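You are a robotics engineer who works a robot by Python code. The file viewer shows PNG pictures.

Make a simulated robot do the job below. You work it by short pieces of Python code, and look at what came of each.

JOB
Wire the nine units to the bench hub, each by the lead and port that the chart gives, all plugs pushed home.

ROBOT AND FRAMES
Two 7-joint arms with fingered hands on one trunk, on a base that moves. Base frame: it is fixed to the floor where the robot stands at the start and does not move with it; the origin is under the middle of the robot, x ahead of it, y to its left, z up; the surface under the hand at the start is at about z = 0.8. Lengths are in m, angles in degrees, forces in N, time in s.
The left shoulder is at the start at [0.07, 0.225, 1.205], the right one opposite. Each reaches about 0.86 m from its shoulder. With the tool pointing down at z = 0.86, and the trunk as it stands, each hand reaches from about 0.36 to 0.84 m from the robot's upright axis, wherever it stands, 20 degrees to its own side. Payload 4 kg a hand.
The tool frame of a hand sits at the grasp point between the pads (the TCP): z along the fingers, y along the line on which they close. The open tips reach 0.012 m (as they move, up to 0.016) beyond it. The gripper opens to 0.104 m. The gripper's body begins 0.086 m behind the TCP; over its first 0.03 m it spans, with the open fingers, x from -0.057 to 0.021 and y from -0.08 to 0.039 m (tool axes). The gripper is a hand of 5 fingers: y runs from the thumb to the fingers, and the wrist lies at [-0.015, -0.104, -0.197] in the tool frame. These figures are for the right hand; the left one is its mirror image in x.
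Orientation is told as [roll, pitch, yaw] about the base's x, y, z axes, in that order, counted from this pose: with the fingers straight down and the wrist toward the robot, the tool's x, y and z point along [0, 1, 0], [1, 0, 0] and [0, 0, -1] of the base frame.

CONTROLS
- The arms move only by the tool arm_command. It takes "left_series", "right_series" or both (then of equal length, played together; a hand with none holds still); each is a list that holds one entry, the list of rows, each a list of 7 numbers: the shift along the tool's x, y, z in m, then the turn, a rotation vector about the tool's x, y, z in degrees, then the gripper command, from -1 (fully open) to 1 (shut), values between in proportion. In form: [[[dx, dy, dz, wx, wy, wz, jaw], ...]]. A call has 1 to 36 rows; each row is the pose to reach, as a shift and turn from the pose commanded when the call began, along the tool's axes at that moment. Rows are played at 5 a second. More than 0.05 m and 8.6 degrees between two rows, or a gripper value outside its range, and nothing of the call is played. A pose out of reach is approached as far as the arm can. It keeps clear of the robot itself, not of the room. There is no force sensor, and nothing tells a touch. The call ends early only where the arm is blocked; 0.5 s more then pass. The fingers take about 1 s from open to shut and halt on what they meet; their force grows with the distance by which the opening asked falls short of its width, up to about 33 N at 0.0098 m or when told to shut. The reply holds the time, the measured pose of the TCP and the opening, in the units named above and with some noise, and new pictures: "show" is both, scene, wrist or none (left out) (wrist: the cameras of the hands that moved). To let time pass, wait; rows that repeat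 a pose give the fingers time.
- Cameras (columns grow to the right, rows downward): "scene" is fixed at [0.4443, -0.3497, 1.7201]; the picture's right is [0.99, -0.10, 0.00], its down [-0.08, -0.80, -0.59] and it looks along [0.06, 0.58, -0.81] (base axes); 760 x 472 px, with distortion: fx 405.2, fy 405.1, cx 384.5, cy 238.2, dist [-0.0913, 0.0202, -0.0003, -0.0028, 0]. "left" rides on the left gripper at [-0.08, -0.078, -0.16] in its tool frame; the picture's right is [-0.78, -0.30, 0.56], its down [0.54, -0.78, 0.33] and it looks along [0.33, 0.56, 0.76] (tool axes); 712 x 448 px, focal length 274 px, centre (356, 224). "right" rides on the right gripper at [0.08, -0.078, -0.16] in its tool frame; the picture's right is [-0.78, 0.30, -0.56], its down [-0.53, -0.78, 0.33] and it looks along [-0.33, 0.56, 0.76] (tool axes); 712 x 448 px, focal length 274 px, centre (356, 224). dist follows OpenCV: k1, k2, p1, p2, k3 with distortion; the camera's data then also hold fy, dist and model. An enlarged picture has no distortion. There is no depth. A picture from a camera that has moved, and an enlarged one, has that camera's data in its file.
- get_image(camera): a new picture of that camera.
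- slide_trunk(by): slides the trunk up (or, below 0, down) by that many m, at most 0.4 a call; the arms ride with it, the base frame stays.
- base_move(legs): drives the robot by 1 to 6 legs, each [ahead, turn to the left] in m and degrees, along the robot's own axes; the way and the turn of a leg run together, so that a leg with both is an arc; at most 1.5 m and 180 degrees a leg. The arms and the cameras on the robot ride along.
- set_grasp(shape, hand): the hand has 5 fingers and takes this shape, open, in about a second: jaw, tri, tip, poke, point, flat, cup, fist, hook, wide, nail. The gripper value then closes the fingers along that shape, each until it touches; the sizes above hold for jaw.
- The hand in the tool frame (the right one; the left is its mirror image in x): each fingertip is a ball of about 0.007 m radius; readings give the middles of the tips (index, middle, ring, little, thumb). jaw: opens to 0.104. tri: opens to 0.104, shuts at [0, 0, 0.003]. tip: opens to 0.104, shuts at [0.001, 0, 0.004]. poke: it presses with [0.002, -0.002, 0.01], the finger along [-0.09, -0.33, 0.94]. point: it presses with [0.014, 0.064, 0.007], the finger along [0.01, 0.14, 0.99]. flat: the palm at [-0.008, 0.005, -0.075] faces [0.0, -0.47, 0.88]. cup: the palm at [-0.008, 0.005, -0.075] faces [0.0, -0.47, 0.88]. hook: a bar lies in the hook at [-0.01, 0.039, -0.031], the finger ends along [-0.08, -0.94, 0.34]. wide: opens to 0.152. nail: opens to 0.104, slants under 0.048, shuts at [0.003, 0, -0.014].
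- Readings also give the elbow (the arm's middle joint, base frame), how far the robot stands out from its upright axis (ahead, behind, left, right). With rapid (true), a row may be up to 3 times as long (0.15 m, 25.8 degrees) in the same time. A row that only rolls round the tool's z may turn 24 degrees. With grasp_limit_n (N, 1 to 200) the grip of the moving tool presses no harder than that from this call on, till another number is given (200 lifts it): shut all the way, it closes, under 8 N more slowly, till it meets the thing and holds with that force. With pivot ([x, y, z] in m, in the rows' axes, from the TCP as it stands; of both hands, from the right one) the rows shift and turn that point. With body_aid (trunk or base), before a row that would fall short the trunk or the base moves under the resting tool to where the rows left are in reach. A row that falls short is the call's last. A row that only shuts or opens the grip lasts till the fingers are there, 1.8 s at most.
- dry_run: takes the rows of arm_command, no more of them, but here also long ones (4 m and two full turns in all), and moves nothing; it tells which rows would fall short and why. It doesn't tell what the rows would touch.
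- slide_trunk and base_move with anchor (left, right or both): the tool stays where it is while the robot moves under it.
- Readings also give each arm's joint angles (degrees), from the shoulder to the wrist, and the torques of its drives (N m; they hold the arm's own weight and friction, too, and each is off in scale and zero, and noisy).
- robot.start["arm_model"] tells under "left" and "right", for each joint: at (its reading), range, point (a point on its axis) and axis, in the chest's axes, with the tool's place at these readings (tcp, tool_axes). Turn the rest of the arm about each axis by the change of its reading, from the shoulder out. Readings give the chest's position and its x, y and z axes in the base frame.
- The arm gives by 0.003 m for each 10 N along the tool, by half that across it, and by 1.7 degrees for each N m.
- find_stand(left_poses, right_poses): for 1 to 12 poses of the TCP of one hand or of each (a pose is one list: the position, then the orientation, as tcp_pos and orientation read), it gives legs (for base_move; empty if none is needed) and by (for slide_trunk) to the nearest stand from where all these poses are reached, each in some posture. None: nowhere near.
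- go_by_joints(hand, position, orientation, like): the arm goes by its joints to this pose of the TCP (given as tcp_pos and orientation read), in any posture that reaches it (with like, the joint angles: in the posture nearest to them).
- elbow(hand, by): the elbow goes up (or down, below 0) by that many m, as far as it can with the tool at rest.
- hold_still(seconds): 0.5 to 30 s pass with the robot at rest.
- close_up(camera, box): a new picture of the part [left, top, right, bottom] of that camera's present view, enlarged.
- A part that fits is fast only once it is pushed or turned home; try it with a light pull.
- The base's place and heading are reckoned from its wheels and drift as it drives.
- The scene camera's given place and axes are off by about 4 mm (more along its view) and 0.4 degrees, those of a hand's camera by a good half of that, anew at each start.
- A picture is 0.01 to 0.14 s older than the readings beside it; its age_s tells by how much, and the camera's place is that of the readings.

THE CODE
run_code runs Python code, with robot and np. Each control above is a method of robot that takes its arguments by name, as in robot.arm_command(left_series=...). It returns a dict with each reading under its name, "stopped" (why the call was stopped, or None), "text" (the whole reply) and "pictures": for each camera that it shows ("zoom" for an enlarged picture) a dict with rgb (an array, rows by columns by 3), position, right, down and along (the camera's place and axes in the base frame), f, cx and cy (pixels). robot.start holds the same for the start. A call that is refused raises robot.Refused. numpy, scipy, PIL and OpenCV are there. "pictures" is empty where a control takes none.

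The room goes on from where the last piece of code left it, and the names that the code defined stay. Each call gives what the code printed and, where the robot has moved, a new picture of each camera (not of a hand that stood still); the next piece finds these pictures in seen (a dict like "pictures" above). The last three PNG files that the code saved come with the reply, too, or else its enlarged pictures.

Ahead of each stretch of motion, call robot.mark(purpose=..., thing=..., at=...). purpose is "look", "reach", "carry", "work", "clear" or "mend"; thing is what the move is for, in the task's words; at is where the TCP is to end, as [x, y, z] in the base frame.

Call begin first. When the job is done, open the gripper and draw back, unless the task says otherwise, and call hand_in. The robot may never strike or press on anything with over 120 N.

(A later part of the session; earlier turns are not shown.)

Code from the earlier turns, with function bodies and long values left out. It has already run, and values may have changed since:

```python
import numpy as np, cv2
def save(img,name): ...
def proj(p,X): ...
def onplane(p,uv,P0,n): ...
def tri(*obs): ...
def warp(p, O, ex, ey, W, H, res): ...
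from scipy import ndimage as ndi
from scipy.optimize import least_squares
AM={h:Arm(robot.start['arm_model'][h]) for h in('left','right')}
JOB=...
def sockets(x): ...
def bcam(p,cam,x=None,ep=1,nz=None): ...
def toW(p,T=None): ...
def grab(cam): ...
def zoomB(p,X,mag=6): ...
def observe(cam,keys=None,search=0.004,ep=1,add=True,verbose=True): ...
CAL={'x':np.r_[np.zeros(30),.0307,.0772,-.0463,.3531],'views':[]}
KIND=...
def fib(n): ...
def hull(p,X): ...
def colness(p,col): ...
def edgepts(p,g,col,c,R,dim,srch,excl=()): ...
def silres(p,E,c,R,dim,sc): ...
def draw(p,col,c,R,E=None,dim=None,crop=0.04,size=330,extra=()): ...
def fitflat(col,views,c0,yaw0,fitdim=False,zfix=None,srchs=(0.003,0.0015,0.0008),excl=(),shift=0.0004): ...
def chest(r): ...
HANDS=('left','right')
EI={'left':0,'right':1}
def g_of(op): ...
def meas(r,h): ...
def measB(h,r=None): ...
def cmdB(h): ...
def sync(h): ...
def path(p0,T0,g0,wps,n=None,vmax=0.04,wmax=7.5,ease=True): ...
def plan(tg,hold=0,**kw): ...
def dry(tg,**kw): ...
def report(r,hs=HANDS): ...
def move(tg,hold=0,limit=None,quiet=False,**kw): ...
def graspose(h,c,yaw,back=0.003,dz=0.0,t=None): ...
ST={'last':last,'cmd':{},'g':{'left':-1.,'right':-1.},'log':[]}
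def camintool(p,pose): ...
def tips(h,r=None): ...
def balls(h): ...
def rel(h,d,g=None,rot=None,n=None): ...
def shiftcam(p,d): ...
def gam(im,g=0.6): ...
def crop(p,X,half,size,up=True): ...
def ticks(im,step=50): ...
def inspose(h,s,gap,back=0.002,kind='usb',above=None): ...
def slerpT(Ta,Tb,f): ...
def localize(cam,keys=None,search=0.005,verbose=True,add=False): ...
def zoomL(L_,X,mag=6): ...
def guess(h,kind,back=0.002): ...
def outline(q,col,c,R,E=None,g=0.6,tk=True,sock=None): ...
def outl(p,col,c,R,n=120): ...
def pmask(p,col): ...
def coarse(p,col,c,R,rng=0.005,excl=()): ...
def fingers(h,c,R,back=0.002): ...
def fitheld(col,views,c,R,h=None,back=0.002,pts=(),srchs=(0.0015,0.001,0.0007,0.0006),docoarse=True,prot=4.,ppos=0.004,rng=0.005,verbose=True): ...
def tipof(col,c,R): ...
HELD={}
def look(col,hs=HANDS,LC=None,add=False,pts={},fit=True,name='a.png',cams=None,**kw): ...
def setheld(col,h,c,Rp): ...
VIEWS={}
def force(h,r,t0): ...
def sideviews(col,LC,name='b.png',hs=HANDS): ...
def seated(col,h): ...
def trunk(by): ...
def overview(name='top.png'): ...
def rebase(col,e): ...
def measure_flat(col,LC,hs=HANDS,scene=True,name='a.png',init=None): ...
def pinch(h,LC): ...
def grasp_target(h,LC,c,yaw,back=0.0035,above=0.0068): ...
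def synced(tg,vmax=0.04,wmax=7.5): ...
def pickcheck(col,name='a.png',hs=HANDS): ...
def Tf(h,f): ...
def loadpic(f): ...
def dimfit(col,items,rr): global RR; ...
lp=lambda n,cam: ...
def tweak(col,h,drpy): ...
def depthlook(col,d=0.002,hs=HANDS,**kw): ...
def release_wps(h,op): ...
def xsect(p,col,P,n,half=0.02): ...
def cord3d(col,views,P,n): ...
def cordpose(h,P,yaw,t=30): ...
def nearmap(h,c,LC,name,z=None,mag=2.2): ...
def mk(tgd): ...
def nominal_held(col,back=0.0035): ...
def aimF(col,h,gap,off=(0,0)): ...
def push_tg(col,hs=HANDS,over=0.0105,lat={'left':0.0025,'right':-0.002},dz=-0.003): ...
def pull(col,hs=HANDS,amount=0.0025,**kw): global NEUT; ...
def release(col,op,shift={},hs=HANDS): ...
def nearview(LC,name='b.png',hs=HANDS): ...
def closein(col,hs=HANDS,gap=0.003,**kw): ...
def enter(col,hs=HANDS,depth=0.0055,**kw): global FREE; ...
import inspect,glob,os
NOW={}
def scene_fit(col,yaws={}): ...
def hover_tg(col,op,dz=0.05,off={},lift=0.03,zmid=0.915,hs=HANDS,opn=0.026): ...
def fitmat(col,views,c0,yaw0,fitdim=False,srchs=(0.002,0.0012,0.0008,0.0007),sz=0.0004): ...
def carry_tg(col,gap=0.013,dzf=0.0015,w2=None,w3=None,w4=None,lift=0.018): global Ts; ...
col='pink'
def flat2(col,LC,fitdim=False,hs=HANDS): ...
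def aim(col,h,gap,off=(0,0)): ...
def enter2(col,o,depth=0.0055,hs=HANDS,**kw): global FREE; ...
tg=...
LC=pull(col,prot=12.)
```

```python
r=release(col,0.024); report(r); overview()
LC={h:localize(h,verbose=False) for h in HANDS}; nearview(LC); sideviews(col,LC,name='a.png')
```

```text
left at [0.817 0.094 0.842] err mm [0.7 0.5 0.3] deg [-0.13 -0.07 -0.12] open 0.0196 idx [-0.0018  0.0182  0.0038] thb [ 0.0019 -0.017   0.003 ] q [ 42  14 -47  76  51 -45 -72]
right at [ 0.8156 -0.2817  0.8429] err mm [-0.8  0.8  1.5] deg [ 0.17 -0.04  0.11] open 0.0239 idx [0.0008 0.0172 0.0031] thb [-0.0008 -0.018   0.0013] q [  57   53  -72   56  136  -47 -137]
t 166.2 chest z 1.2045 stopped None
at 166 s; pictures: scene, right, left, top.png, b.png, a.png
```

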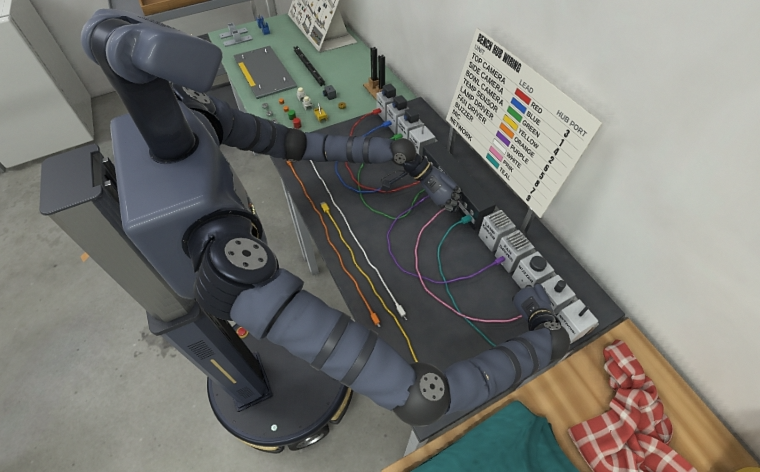

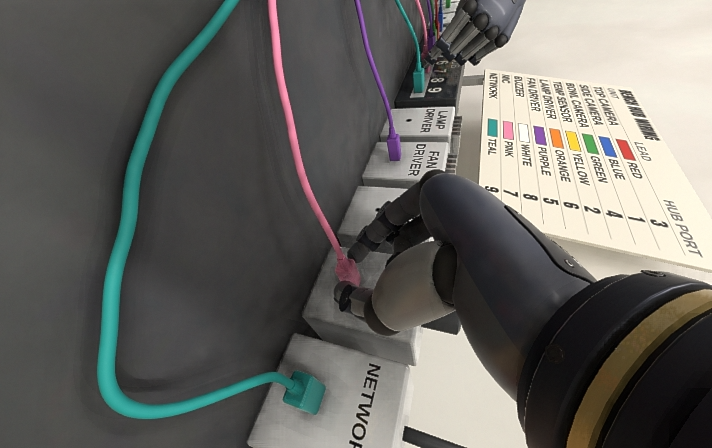

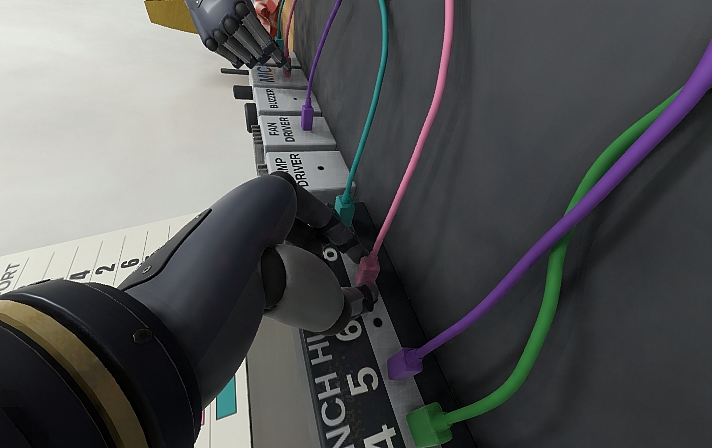

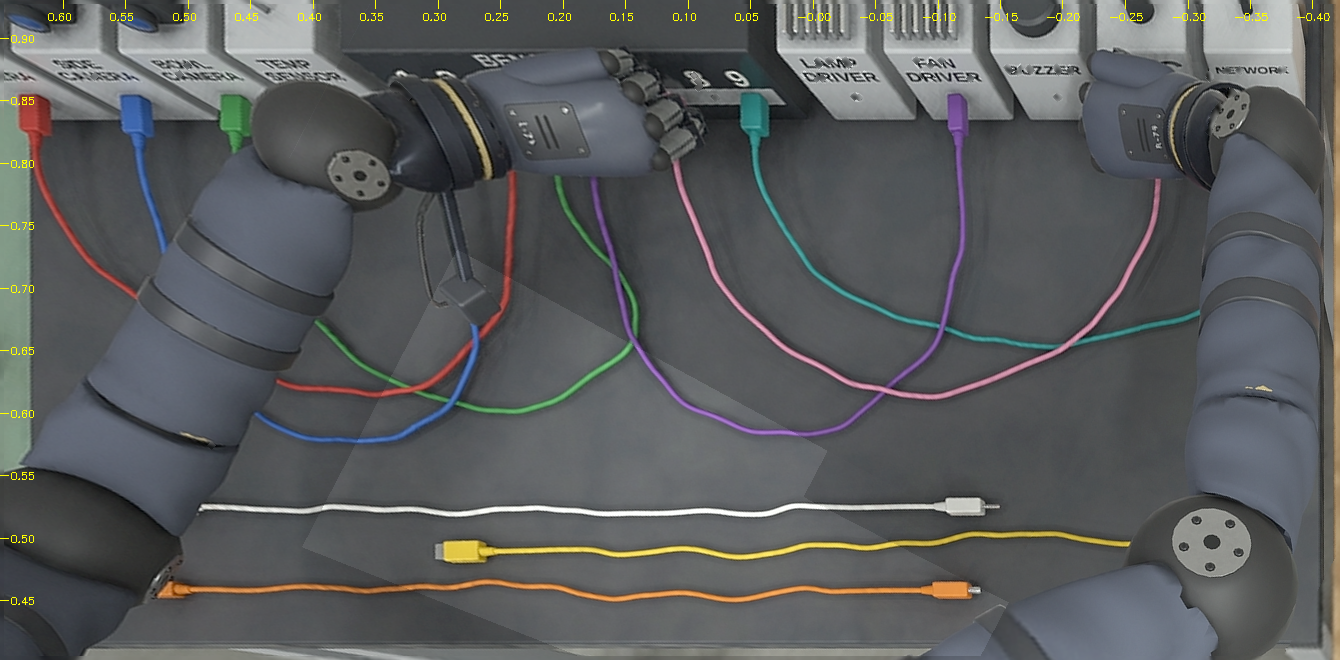

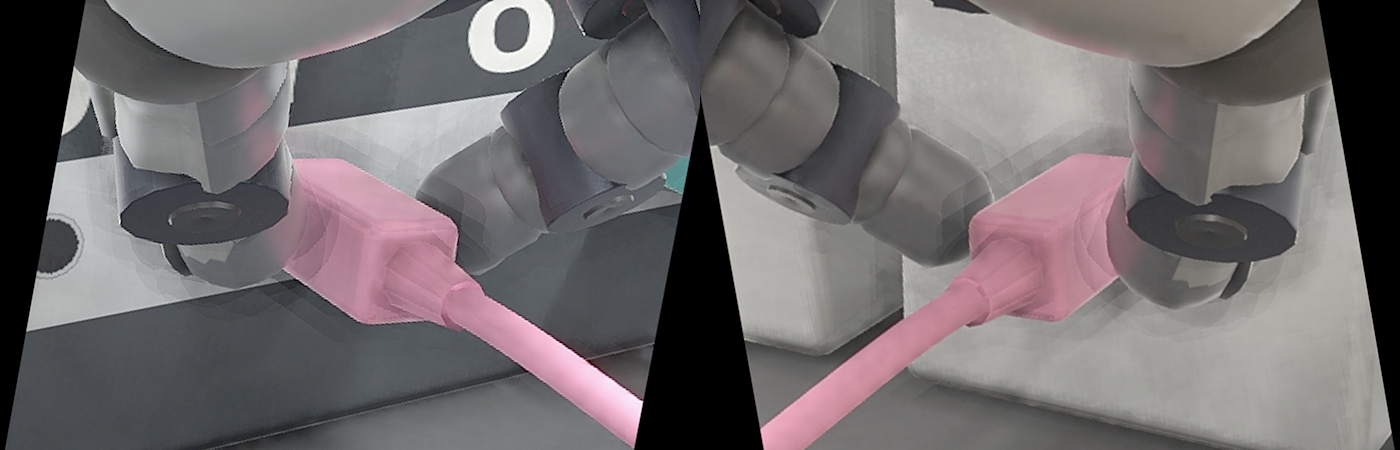

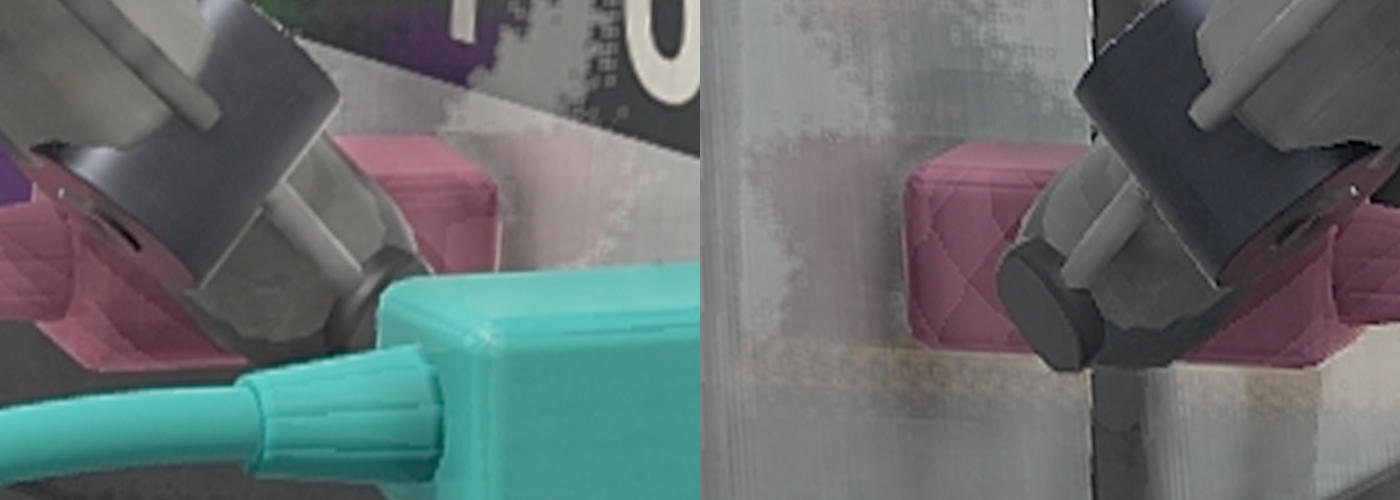

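```python
V_=VIEWS['right']; save(np.hstack([ticks(gam(q['rgb'],0.6)) for q in V_]),'a.png')
ct,Rt=HELD['pink','right']; print(ct,Rt)
V2=VIEWS['left']; save(np.hstack([ticks(gam(q['rgb'],0.6)) for q in V2]),'b.png')
```

```text
[-0.0025 -0.0009  0.0101] [[-0.75    0.0156 -0.6612]
 [-0.0284  0.998   0.0557]
 [ 0.6608  0.0606 -0.7481]]
at 166 s; pictures: a.png, b.png
```

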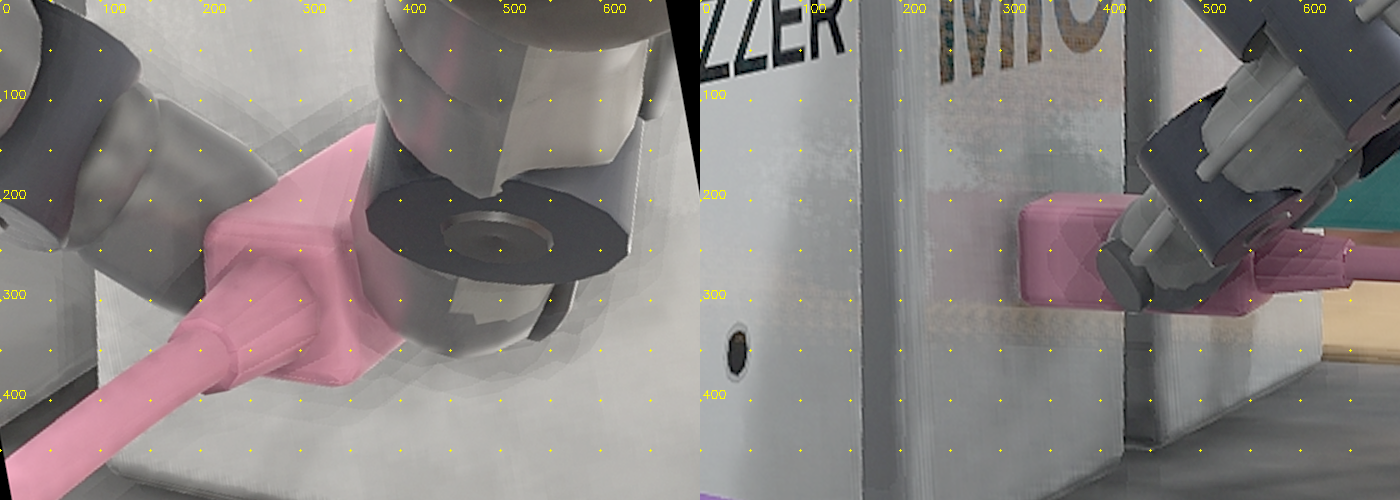

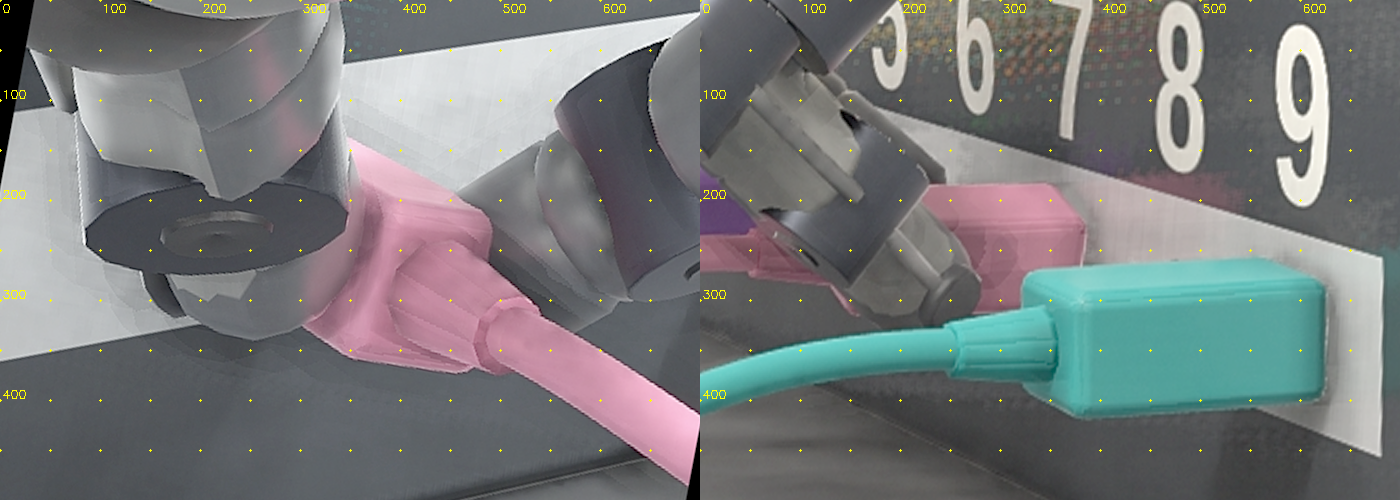

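```python
h='right'; c=tips(h)[0]+[-0.005,0.006,0.006]
VA=[crop(zoomL(LC[h],c,6),c,0.024,(700,600)),crop(zoomL(LC['left'],c,6),c,0.024,(700,600))]
ims=[]
for q in VA:
    im=gam(q['rgb'],0.55).copy()
    for X in balls(h): cv2.polylines(im,[np.round(hull(q,X)).astype(np.int32)],True,(255,255,0),1,cv2.LINE_AA)
    ims.append(ticks(im))
save(np.hstack(ims),'a.png')
```

```text
at 166 s; pictures: a.png
```

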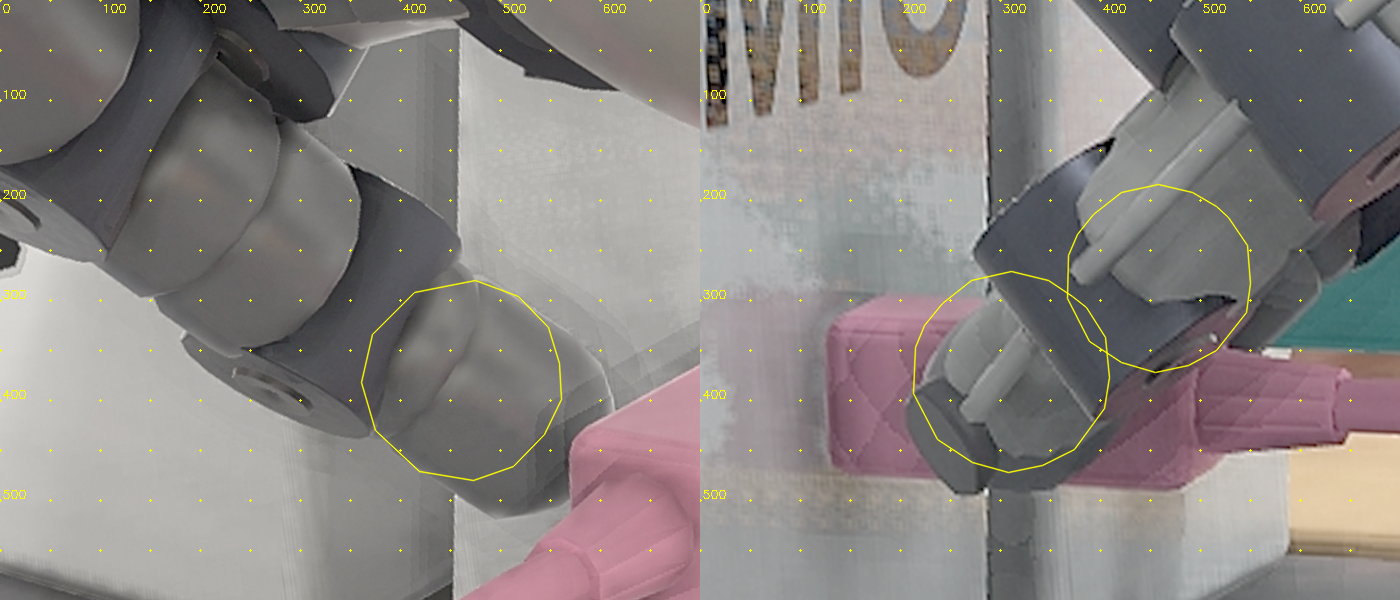

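```python
p,T=measB('right')
ring,e=tri((VA[0],(272,390)),(VA[1],(485,358))); ball,e2=tri((VA[0],(512,420)),(VA[1],(305,395))); ring2,e3=tri((VA[0],(8,205)),(VA[1],(690,175)))
print(e,e2,e3)
print('bench rel',((ring-ball)*1e3).round(1),'tool',((ring-ball)@T*1e3).round(1),'PIP',((ring2-ball)@T*1e3).round(1),'ball vs reading',((ball-tips('right')[0])@T*1e3).round(1))
for uv in [(180,338),(372,433),(240,347),(250,408)]:
    X=onplane(VA[0],uv,ring,T[:,0]); print(((X-ring)@T*1e3).round(1),np.linalg.norm(X-ring))
```

```text
[0.0001, 0.0001] [0.0003, 0.0003] [0.0005, 0.0005]
bench rel [-16.2   8.8   4.8] tool [  8.7   9.3 -14.1] PIP [ 11.3  17.9 -35.9] ball vs reading [ 0.5 -3.3  2.8]
[-0.   5.3 -4.6] 0.00699529818745646
[-0.  -6.5  3.3] 0.007260361690505702
[-0.   0.2 -5.1] 0.005107650013639271
[0.  3.5 3.6] 0.005019146438695033
at 166 s; pictures: none, as the robot has not moved
```

```python
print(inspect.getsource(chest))
r=ST['last']; cp,cR=chest(r)
def ikB(h,p,T,zc,q0):
    pw,Tw=toW(p,T); c=cp.copy(); c[2]=zc
    return AM[h].ik((pw-c)@cR,cR.T@Tw,q0,margin=3)
NOW['white','left']=(rebase('white',0)[0]+[0,0.013,0],90.); NOW['white','right']=(rebase('white',1)[0]+[0,0.013,0],-90.)
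for c_ in('yellow','orange'):
    for h in HANDS: NOW[c_,h]=rebase(c_,EI[h])
q0={'left':[-6,12,-36,122,-47,-96,13],'right':[31,40,-72,121,-11,-109,48]}; q1={'left':[42,14,-47,76,51,-45,-72],'right':[57,47,-74,72,121,-32,-116]}
for zc in(1.205,1.25,1.28,1.31):
    print('chest',zc)
    for c_ in('white','yellow','orange'):
        for h in HANDS:
            p,T=graspose(h,*NOW[c_,h]); a=ikB(h,p+[0,0,0.035],T,zc,q0[h]); b=ikB(h,p,T,zc,q0[h]); p,T=inspose(h,JOB[c_][EI[h]],-0.025,kind=KIND[c_]); e=ikB(h,p,T,zc,q1[h] if not(c_=='yellow' and h=='right') else [66,-4,-92,52,57,-21,-36])
            print(' ',c_,h,'hover',a[0].round(),'%.4f'%a[1],'pick',b[0].round()[[3,5]],'%.4f'%b[1],'ins',e[0].round(),'%.4f'%e[1])
```

```text
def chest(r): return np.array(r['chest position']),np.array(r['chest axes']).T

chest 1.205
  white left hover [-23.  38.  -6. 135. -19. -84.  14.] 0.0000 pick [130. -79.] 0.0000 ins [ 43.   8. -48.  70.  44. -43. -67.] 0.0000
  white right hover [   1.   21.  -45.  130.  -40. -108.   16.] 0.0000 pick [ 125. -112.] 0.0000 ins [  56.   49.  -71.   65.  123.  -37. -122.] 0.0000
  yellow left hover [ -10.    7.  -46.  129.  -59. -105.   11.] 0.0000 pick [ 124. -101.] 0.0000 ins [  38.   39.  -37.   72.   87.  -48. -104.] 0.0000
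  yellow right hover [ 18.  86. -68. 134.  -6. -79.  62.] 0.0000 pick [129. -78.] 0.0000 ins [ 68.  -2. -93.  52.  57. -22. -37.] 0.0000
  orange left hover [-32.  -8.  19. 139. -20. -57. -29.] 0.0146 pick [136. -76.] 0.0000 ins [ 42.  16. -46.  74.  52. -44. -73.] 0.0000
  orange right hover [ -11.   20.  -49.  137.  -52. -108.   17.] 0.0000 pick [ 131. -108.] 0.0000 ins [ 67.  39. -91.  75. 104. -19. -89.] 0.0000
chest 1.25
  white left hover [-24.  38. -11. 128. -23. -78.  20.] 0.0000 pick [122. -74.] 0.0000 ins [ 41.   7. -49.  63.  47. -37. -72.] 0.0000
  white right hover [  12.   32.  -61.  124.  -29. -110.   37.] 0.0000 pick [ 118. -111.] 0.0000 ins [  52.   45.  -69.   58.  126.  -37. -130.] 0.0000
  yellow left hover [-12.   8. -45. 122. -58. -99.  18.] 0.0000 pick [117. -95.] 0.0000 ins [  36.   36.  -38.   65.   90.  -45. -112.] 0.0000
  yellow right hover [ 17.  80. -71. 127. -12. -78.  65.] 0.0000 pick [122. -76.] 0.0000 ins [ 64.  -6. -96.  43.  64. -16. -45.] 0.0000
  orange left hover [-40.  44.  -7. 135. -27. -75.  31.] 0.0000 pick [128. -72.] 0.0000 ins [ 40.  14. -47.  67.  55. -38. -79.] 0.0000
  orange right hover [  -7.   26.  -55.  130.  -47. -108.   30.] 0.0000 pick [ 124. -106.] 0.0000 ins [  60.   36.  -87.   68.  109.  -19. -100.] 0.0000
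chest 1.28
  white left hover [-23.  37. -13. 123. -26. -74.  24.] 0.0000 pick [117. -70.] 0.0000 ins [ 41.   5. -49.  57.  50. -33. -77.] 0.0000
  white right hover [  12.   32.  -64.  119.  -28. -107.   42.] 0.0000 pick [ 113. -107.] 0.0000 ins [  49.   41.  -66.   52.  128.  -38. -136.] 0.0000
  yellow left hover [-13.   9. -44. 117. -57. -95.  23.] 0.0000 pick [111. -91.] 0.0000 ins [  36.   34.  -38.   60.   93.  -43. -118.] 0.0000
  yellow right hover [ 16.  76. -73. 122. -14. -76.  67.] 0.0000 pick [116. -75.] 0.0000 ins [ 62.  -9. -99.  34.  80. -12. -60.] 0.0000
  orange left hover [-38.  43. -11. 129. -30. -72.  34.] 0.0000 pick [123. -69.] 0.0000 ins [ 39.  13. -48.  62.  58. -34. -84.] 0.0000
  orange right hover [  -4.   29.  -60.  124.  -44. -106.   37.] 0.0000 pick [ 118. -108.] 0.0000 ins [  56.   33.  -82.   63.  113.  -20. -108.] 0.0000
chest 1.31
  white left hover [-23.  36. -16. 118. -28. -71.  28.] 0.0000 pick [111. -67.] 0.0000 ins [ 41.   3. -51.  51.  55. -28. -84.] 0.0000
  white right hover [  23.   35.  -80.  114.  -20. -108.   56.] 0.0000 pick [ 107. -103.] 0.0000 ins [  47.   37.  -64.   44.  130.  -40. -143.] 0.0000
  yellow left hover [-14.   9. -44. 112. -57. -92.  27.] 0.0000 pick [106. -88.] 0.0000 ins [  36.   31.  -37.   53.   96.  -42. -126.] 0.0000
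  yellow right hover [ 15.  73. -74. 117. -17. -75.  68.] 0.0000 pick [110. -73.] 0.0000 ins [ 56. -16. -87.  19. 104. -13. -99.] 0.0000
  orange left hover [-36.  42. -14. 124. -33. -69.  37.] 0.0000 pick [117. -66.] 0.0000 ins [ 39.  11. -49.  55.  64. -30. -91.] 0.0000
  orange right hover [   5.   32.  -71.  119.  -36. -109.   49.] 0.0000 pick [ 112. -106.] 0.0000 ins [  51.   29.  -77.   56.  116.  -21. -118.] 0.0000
at 166 s; pictures: none, as the robot has not moved
```

```python
robot.mark(purpose='clear',thing='pink lead',at=list(ST['cmd']['right'][0]+[0,0,0.05]))
r=trunk(0.05)
col='white'
def go_tg(col,dz=0.036,opn=0.021,zmid=0.905,off={}):
    tg={}
    for h in HANDS:
        p0,T0=cmdB(h); p1,T1=graspose(h,*NOW[col,h],back=0.008); p1=p1+[0,0,dz]+off.get(h,0)
        tg[h]=[((p0+p1)/2*[1,1,0]+[-0.02,0,zmid],slerpT(T0,T1,0.5),g_of(opn)),(p1,T1,g_of(opn))]
    return synced(tg)
tg=go_tg(col)
d=dry({h:tg[h]+[(*graspose(h,*NOW[col,h],back=0.008),None)] for h in HANDS})
```

```text
left at [0.8173 0.0941 0.8902] err mm [ 1.   0.7 -1.5] deg [-0.02  0.02 -0.02] open 0.0251 idx [-0.0002  0.0201  0.0044] thb [ 0.0007 -0.0199  0.002 ] q [ 41  14 -47  76  51 -45 -72]
right at [ 0.816  -0.2818  0.8904] err mm [-0.3  0.8 -1. ] deg [ 0.17 -0.04  0.11] open 0.0221 idx [0.     0.0188 0.0043] thb [-0.0005 -0.0201  0.0027] q [  58   53  -74   56  137  -47 -137]
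t 167.4 chest z 1.2527 stopped None
18 rows; every row is in reach
left fingertips at the last pose, as now bent (base frame): [[0.327, 0.673, 0.806], [0.315, 0.638, 0.851], [0.309, 0.643, 0.868], [0.307, 0.646, 0.88], [0.29, 0.657, 0.809]]
right fingertips at the last pose, as now bent (base frame): [[0.552, 0.098, 0.807], [0.52, 0.115, 0.85], [0.52, 0.108, 0.867], [0.52, 0.104, 0.88], [0.515, 0.084, 0.808]]
at 167 s; pictures: scene, right, left
```

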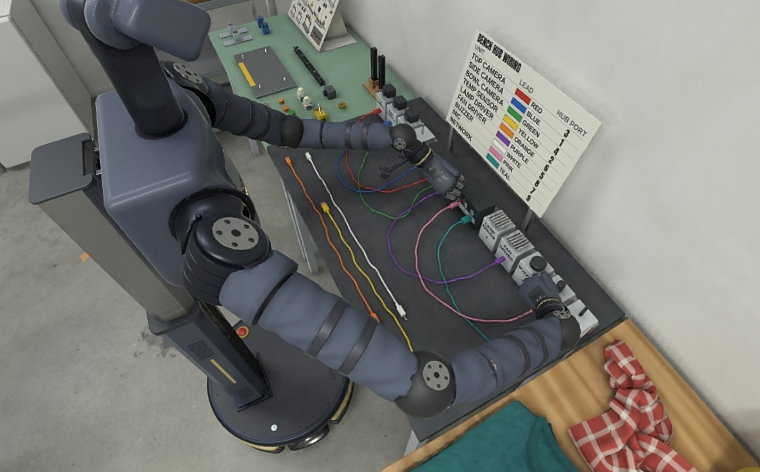

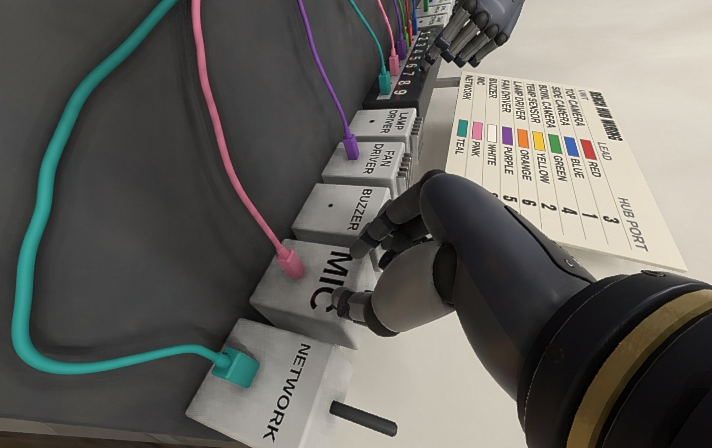

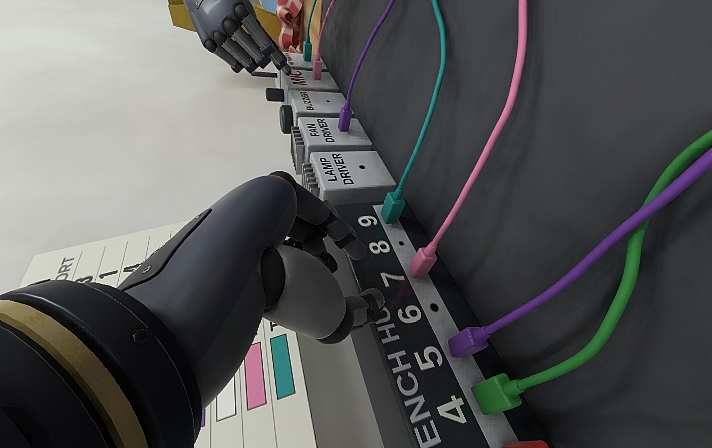

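```python
LC={h:localize(h,add=True,search=0.006) for h in HANDS}
UF=0.8358
def facemap(L_,v1,v0,z1=0.905,z0=0.805,res=0.0004,step=0.05):
    W,H=int((v1-v0)/res),int((z1-z0)/res); O=[UF,v1,z1]; out=warp(L_[0],O,[0,-1,0],[0,0,-1],W,H,res); Hh,Ww=L_[0]['rgb'].shape[:2]
    for v in np.arange(v1-step/2,v0,-step):
        X=np.array([UF,v,0.862]); uv=proj(L_[0],X)
        if not(0<uv[0]<Ww and 0<uv[1]<Hh): continue
        z=zoomL(L_,X,4); im=warp(z,O,[0,-1,0],[0,0,-1],W,H,res); m=ndi.binary_erosion(im.sum(2)>0,iterations=3); i=int((v1-v)/res); k=int(step/res/2)+1; m[:,:max(0,i-k)]=0; m[:,i+k:]=0; out[m]=im[m]
    out=gam(out,0.7).copy()
    for v in np.arange(np.ceil(v0/0.02)*0.02,v1,0.02):
        i=int(round((v1-v)/res)); cv2.line(out,(i,0),(i,8),(255,255,0),1); cv2.putText(out,'%.2f'%v,(i-14,20),0,0.33,(255,255,0),1)
    for z in np.arange(0.81,z1,0.01):
        j=int(round((z1-z)/res)); cv2.line(out,(0,j),(8,j),(255,255,0),1); cv2.putText(out,'%.2f'%z,(10,j+4),0,0.33,(255,255,0),1)
    return out
save(np.vstack([facemap(LC[h],0.24,-0.32) for h in HANDS]),'a.png')
```

```text
left h6(-0.3,1.9) h8(-0.2,1.9) lamp(-0.0,2.1) buz(0.1,2.3) 
   corr mm [ 1.1 -0.1  0.1] deg [-0.01  0.16 -0.01] rms 0.12
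right lamp(-0.9,0.0) buz(-0.4,-0.1) temp(-2.2,0.2) 
   corr mm [ 0.2 -0.2 -0.1] deg [ 0.02  0.01 -0.02] rms 0.15
at 167 s; pictures: a.png
```

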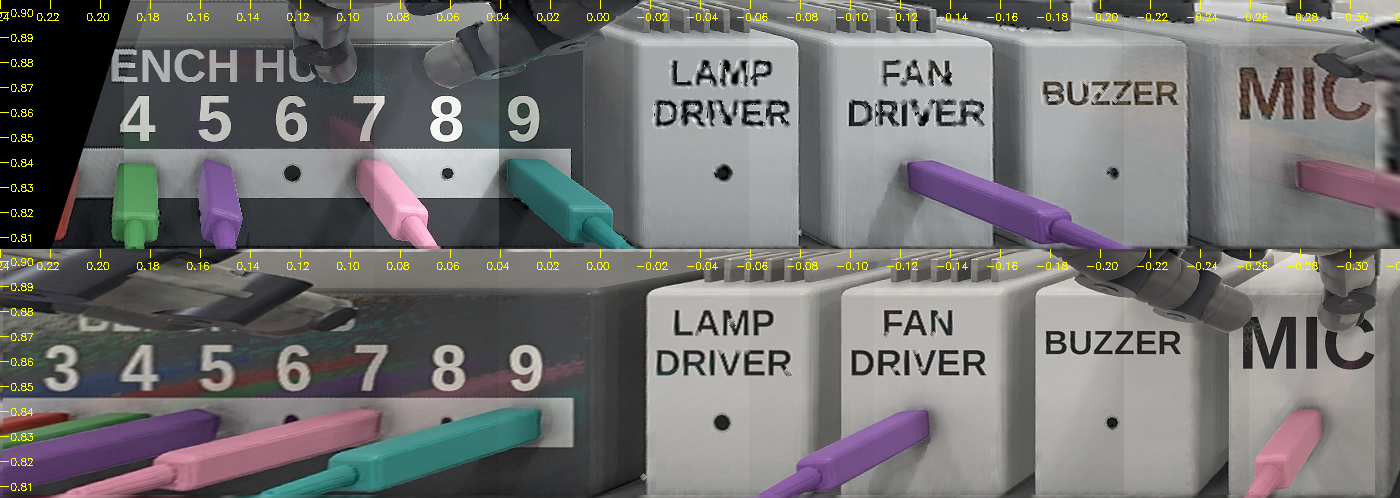

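```python
UT=0.8363; MARK={}; MRES=0.0002
def patch(z,C,w,h):
    W,H=2*int(w/2/MRES)+1,2*int(h/2/MRES)+1
    return warp(z,C+[0,(W//2)*MRES,(H//2)*MRES],[0,-1,0],[0,0,-1],W,H,MRES).astype(np.float32).mean(2)
def addmark(name,L_,v,zc,w,h):
    C=np.array([UT,v,zc]); z=zoomL(L_,C,5); MARK[name]=(C,w,h,patch(z,C,w,h))
def findmark(z,name,search=0.004):
    C,w,h,tp=MARK[name]; Hh,Ww=z['rgb'].shape[:2]
    uv=proj(z,C+np.array([[0,a*w/2,b*h/2] for a in(-1,1) for b in(-1,1)]))
    if uv.min()<2 or uv[:,0].max()>Ww-2 or uv[:,1].max()>Hh-2: return None
    g=cv2.GaussianBlur(patch(z,C,w+2*search,h+2*search),(0,0),1.5); t=cv2.GaussianBlur(tp,(0,0),1.5)
    s=cv2.matchTemplate(g,t,cv2.TM_CCOEFF_NORMED); j,i=np.unravel_index(s.argmax(),s.shape)
    if s[j,i]<0.87 or i in(0,s.shape[1]-1) or j in(0,s.shape[0]-1): return None
    sub=lambda a,b,c:0.5*(a-c)/(a-2*b+c)
    X=C+[0,-(i+sub(*s[j,i-1:i+2])-(s.shape[1]-1)/2)*MRES,-(j+sub(*s[j-1:j+2,i])-(s.shape[0]-1)/2)*MRES]
    return proj(z,X),X-C,s[j,i]
S_=sockets(CAL['x'])
for i in range(4,10): addmark('d%d'%i,LC['left'],S_['h%d'%i][1],0.8575,0.019,0.021)
for k,rows in(('lamp',[(0.8755,0.044),(0.8595,0.058)]),('fan',[(0.8755,0.034),(0.8595,0.058)]),('buz',[(0.8675,0.058)])):
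    for n,(zc,w) in enumerate(rows):
        for m,dv in enumerate((w/4,-w/4)): addmark('%s%d%d'%(k,n,m),LC['right'],S_[k][1]+dv,zc,w/2,0.014)
localize0=localize if 'localize0' not in globals() else localize0
def localize(cam,keys=None,search=0.005,verbose=True,add=False):
    keep=list(CAL['views']); CAL['views']=[]
    p,zs=observe(cam,keys,search=search,verbose=verbose); got=CAL['views']; CAL['views']=keep+(got if add else [])
    if cam=='scene': return p,np.zeros(6)
    S_=sockets(CAL['x']); obs=[(S_[k],o,0.0002) for k,o in (got[0][3] if got else [])]; H,W=p['rgb'].shape[:2]; msg=''
    for k,(C,w,h,tp) in MARK.items():
        uv=proj(p,C); dv=C-p['position']
        if not(8<uv[0]<W-8 and 8<uv[1]<H-8) or dv[0]/np.linalg.norm(dv)<0.3: continue
        z=None
        for zz in zs:
            q=proj(zz,C+np.array([[0,a*(w/2+.003),b*(h/2+.003)] for a in(-1,1) for b in(-1,1)]))
            if q.min()>2 and q[:,0].max()<W-2 and q[:,1].max()<H-2: z=zz
        if z is None: z=zoomB(p,C,6 if np.linalg.norm(dv)>0.25 else 4); zs.append(z)
        f=findmark(z,k,search)
        if f is None: continue
        obs.append((C,np.array([(f[0][0]-z['cx'])/z['f'],(f[0][1]-z['cy'])/z['f']]),0.0002)); msg+='%s(%.1f,%.1f) '%(k,f[1][1]*1e3,f[1][2]*1e3)
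    if verbose: print('   marks',msg)
    if not obs: return p,np.zeros(6)
    raw=dict(p['raw']); raw.update(f=1.,fy=1.,cx=0.,cy=0.,dist=None)
    X=np.array([o[0] for o in obs]); uv=np.array([o[1] for o in obs]); sn=np.r_[[0.0007]*3,[np.radians(0.13)]*3]; dd=np.linalg.norm(X-p['position'],axis=1)[:,None]
    def res(nz): return np.r_[((proj(bcam(raw,cam,nz=nz),X)-uv)/(0.0002+0.00012/dd)).ravel(),nz/sn]
    sol=least_squares(res,np.zeros(6),x_scale=sn,loss='soft_l1',f_scale=1.5)
    if verbose: print('   corr mm',(sol.x[:3]*1e3).round(1),'deg',np.degrees(sol.x[3:]).round(2),'rms',np.sqrt((sol.fun[:-6]**2).mean()).round(2),'max',np.abs(sol.fun[:-6]).max().round(2))
    return bcam(dict(p['raw'],rgb=p['rgb']),cam,nz=sol.x),sol.x
LC2={h:localize(h) for h in HANDS}
scene_ok=True
gs=grab('scene'); ims=[]
for h in HANDS:
    c0,yaw=NOW[col,h]; z=zoomB(gs,c0,6); x,im,n=fitflat(col,[z],c0,yaw,zfix=c0[2],srchs=(0.004,0.003,0.002,0.0015),shift=0.00005); print(h,x[:4].round(4),n,c0.round(4)); ims+=im
save(np.hstack(ims),'a.png')
```

```text
left h6(-0.3,1.9) h8(-0.2,1.9) lamp(-0.0,2.1) buz(0.1,2.3) 
   marks d4(-0.4,1.7) d5(-0.4,1.7) d6(-0.3,1.8) d7(-0.3,1.8) d8(-0.2,1.9) d9(-0.2,1.9) lamp00(-0.3,2.0) lamp01(-0.4,2.0) lamp10(-0.4,2.0) lamp11(-0.4,2.1) fan00(-0.2,2.1) fan01(-0.3,2.2) fan10(-0.3,2.1) fan11(-0.3,2.2) buz00(-0.2,2.2) buz01(-0.2,2.3) 
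   corr mm [1.  0.1 0.3] deg [ 0.01  0.19 -0.04] rms 0.28 max 0.64
right lamp(-0.9,0.0) buz(-0.4,-0.1) temp(-2.2,0.2) 
   marks d4(-1.2,0.0) d5(-1.1,0.0) d6(-1.0,0.0) d7(-0.9,-0.0) d8(-0.7,-0.0) d9(-0.7,-0.0) lamp00(-0.9,-0.0) lamp01(-0.9,-0.0) lamp10(-0.9,-0.0) lamp11(-0.9,0.0) fan00(-0.6,-0.1) fan01(-0.6,-0.0) fan10(-0.6,-0.0) fan11(-0.6,-0.1) buz00(-0.5,-0.1) buz01(-0.5,-0.1) 
   corr mm [ 0.2 -0.3  0. ] deg [ 0.01  0.01 -0.02] rms 0.27 max 0.6
left [0.525  0.5088 0.8106 1.5538] [42] [0.5244 0.5081 0.8106]
right [ 0.5248 -0.1227  0.8106 -1.5729] [62] [ 0.5242 -0.124   0.8106]
at 167 s; pictures: a.png
```

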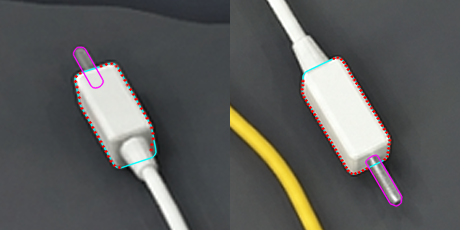

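```python
NOW['white','left']=(np.array([0.525,0.5088,0.8106]),89.3); NOW['white','right']=(np.array([0.5248,-0.1227,0.8106]),-90.1)
tg=go_tg(col)
robot.mark(purpose='reach',thing='white lead plugs',at=list(toW(graspose('right',*NOW[col,'right'])[0])))
r=move(tg,hold=1)
LC={h:localize(h,add=True,search=0.006) for h in HANDS}
FL=flat2(col,LC,False)
for h in HANDS: nearmap(h,FL[h][0],LC,'n_%s.png'%h)
```

```text
left at [0.5275 0.4987 0.8489] err mm [ 2.6 -0.1 -1. ] deg [-0.03 -0.2  -0.04] open 0.0193 idx [0.0004 0.0185 0.0045] thb [-0.0006 -0.0185  0.0033] q [-25  22  -2 128 -26 -70   5]
right at [ 0.525  -0.1141  0.8505] err mm [ 0.2 -1.4  0.6] deg [ 0.07 -0.1  -0.04] open 0.0199 idx [0.     0.0177 0.004 ] thb [ 0.0002 -0.0185  0.0031] q [-11  12 -36 123 -49 -92  14]
t 172.9 chest z 1.2557 stopped None
left 
   marks 
right lamp(0.3,1.0) buz(0.4,1.0) 
   marks lamp01(0.0,1.1) lamp11(-0.0,1.1) fan00(0.1,1.0) fan01(0.2,1.1) fan10(0.1,1.1) fan11(0.1,1.1) buz00(0.2,1.1) buz01(0.3,1.1) 
   corr mm [-0.4 -0.1 -0.1] deg [-0.05 -0.06 -0.07] rms 0.46 max 1.28
left [0.5253 0.5092 0.8093] 88.9 [0.028  0.0118 0.0118] vs scene [ 0.3  0.4 -1.3] rms 1.03
right [ 0.5244 -0.1219  0.8104] -90.1 [0.028  0.0118 0.0118] vs scene [-0.4  0.8 -0.2] rms 0.42
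at 173 s; pictures: scene, right, left, a.png, n_left.png, n_right.png
```

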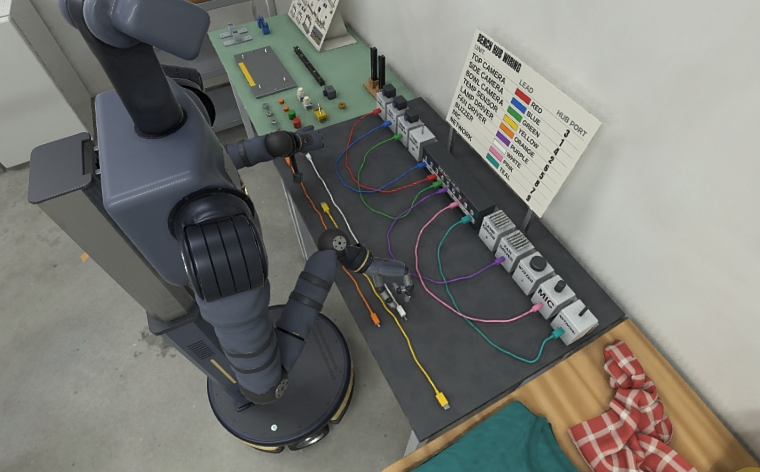

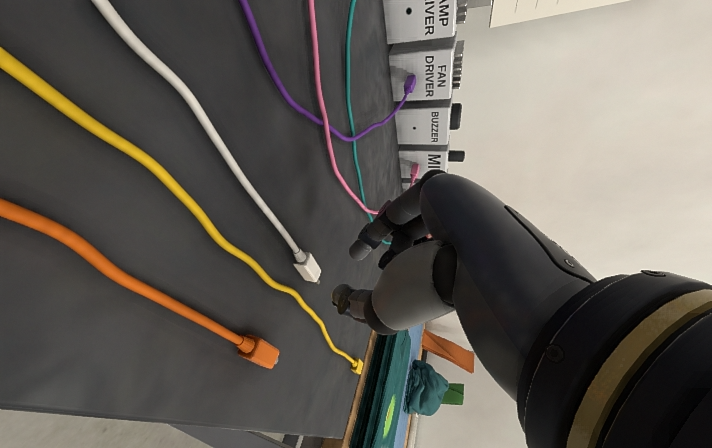

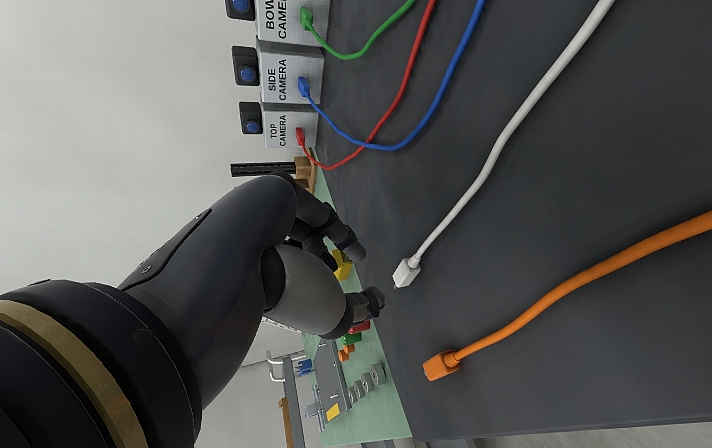

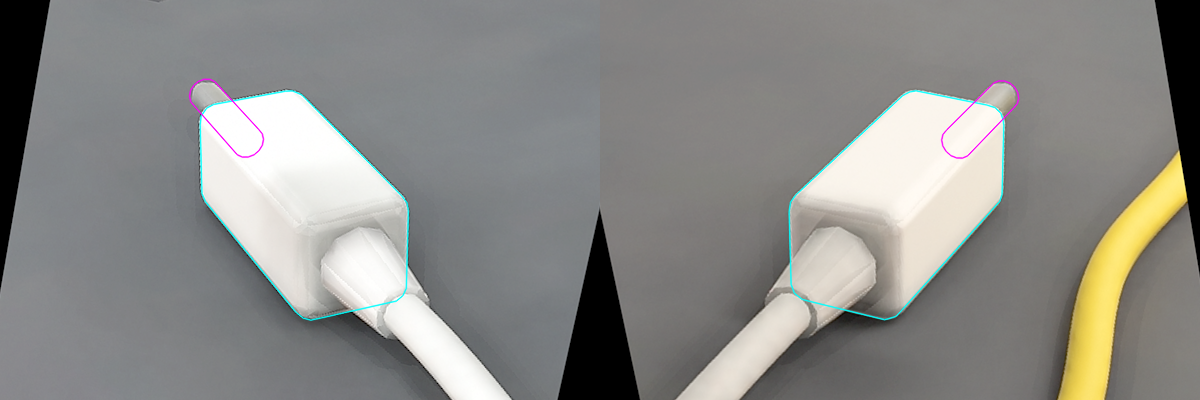

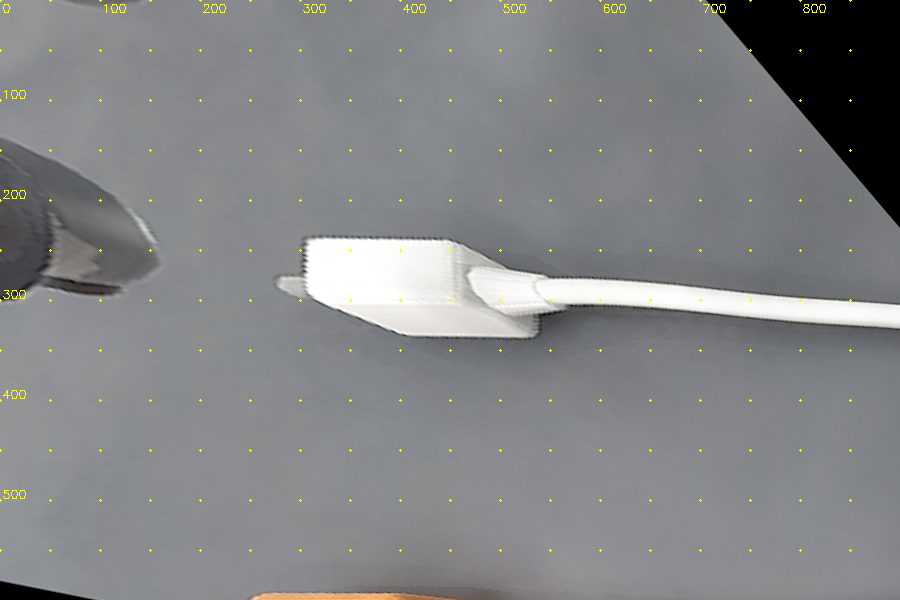

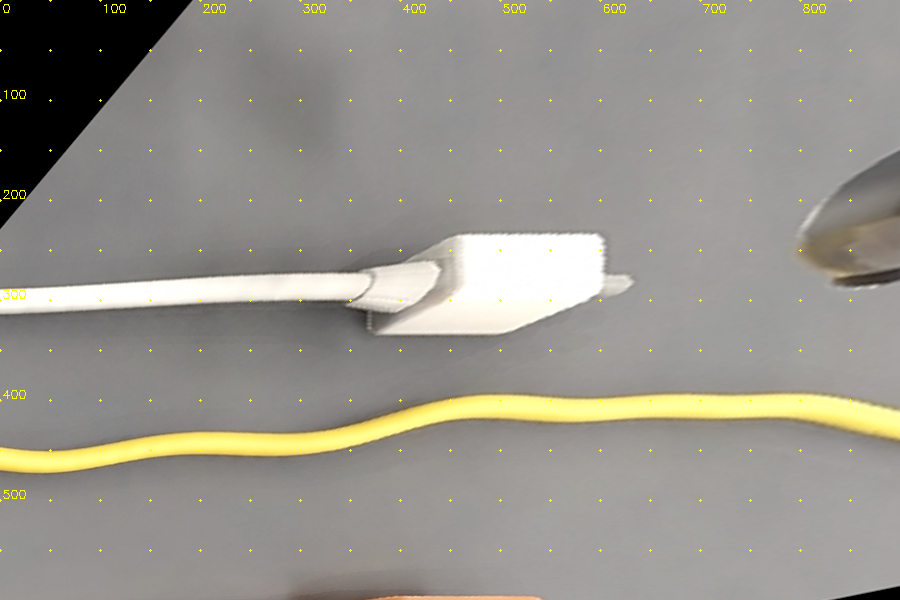

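```python
FL={'left':(np.array([0.5246,0.5080,0.8106]),89.2),'right':(np.array([0.5244,-0.1219,0.8106]),-90.1)}
GT={h:grasp_target(h,LC,*FL[h],back={'left':0.0072,'right':0.0035}[h],above=0.0072) for h in HANDS}
for h in HANDS: print(h,GT[h][0].round(4),graspose(h,*FL[h],back={'left':0.0072,'right':0.0035}[h])[0].round(4))
offs={'left':np.array([0,0,0]),'right':np.array([0.0008,0,0])}; op={'left':0.021,'right':0.018}
tg={h:[(GT[h][0]+offs[h]+[0,0,0.014],GT[h][1],g_of(op[h])),(GT[h][0]+offs[h],GT[h][1],g_of(op[h]),2)] for h in HANDS}
d=dry(tg,vmax=0.015)
if 'every row is in reach' in d['text']:
    r=move(tg,vmax=0.015,hold=1)
    LC={h:localize(h,add=True,search=0.006,verbose=False) for h in HANDS}
    for h in HANDS:
        z=zoomL(LC[h],FL[h][0],6); f=fitmat(col,[z],FL[h][0],FL[h][1],False,srchs=(0.002,0.0012,0.0008),sz=0.002)
        print(h,'pinch',pinch(h,LC).round(4),'plug',FL[h][0].round(4),f[0].round(4),f[1],f[4])
    nearview(LC)
```

```text
left [0.522  0.4967 0.8172] [0.5245 0.4988 0.8139]
right [ 0.5249 -0.1144  0.8141] [ 0.5244 -0.1164  0.8139]
4 rows; every row is in reach
left fingertips at the last pose, as now bent (base frame): [[0.323, 0.67, 0.81], [0.312, 0.636, 0.853], [0.307, 0.641, 0.87], [0.305, 0.644, 0.883], [0.289, 0.656, 0.81]]
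right fingertips at the last pose, as now bent (base frame): [[0.552, 0.098, 0.807], [0.522, 0.116, 0.85], [0.521, 0.108, 0.868], [0.522, 0.104, 0.88], [0.519, 0.085, 0.808]]
left at [0.5226 0.4969 0.8159] err mm [ 0.7  0.1 -1.3] deg [-0.03 -0.2   0.06] open 0.0193 idx [0.0004 0.0185 0.0045] thb [-0.0006 -0.0185  0.0033] q [-26  21  -3 123 -30 -65   9]
right at [ 0.5271 -0.1143  0.8151] err mm [1.4 0.1 1. ] deg [-0.23 -0.2  -0.04] open 0.0171 idx [-0.0001  0.0172  0.0031] thb [-0.0007 -0.0171  0.0032] q [-12  13 -36 117 -49 -87  19]
t 174.1 chest z 1.2558 stopped None
left pinch [0.5205 0.4998 0.8128] plug [0.5246 0.508  0.8106] [0.5234 0.5118 0.8094] 90.25084315651331 1.413558689699783
right pinch [ 0.526  -0.117   0.8116] plug [ 0.5244 -0.1219  0.8106] [ 0.5252 -0.1225  0.8096] -90.3868916085812 0.3276422296971447
at 174 s; pictures: scene, right, left, b.png
```

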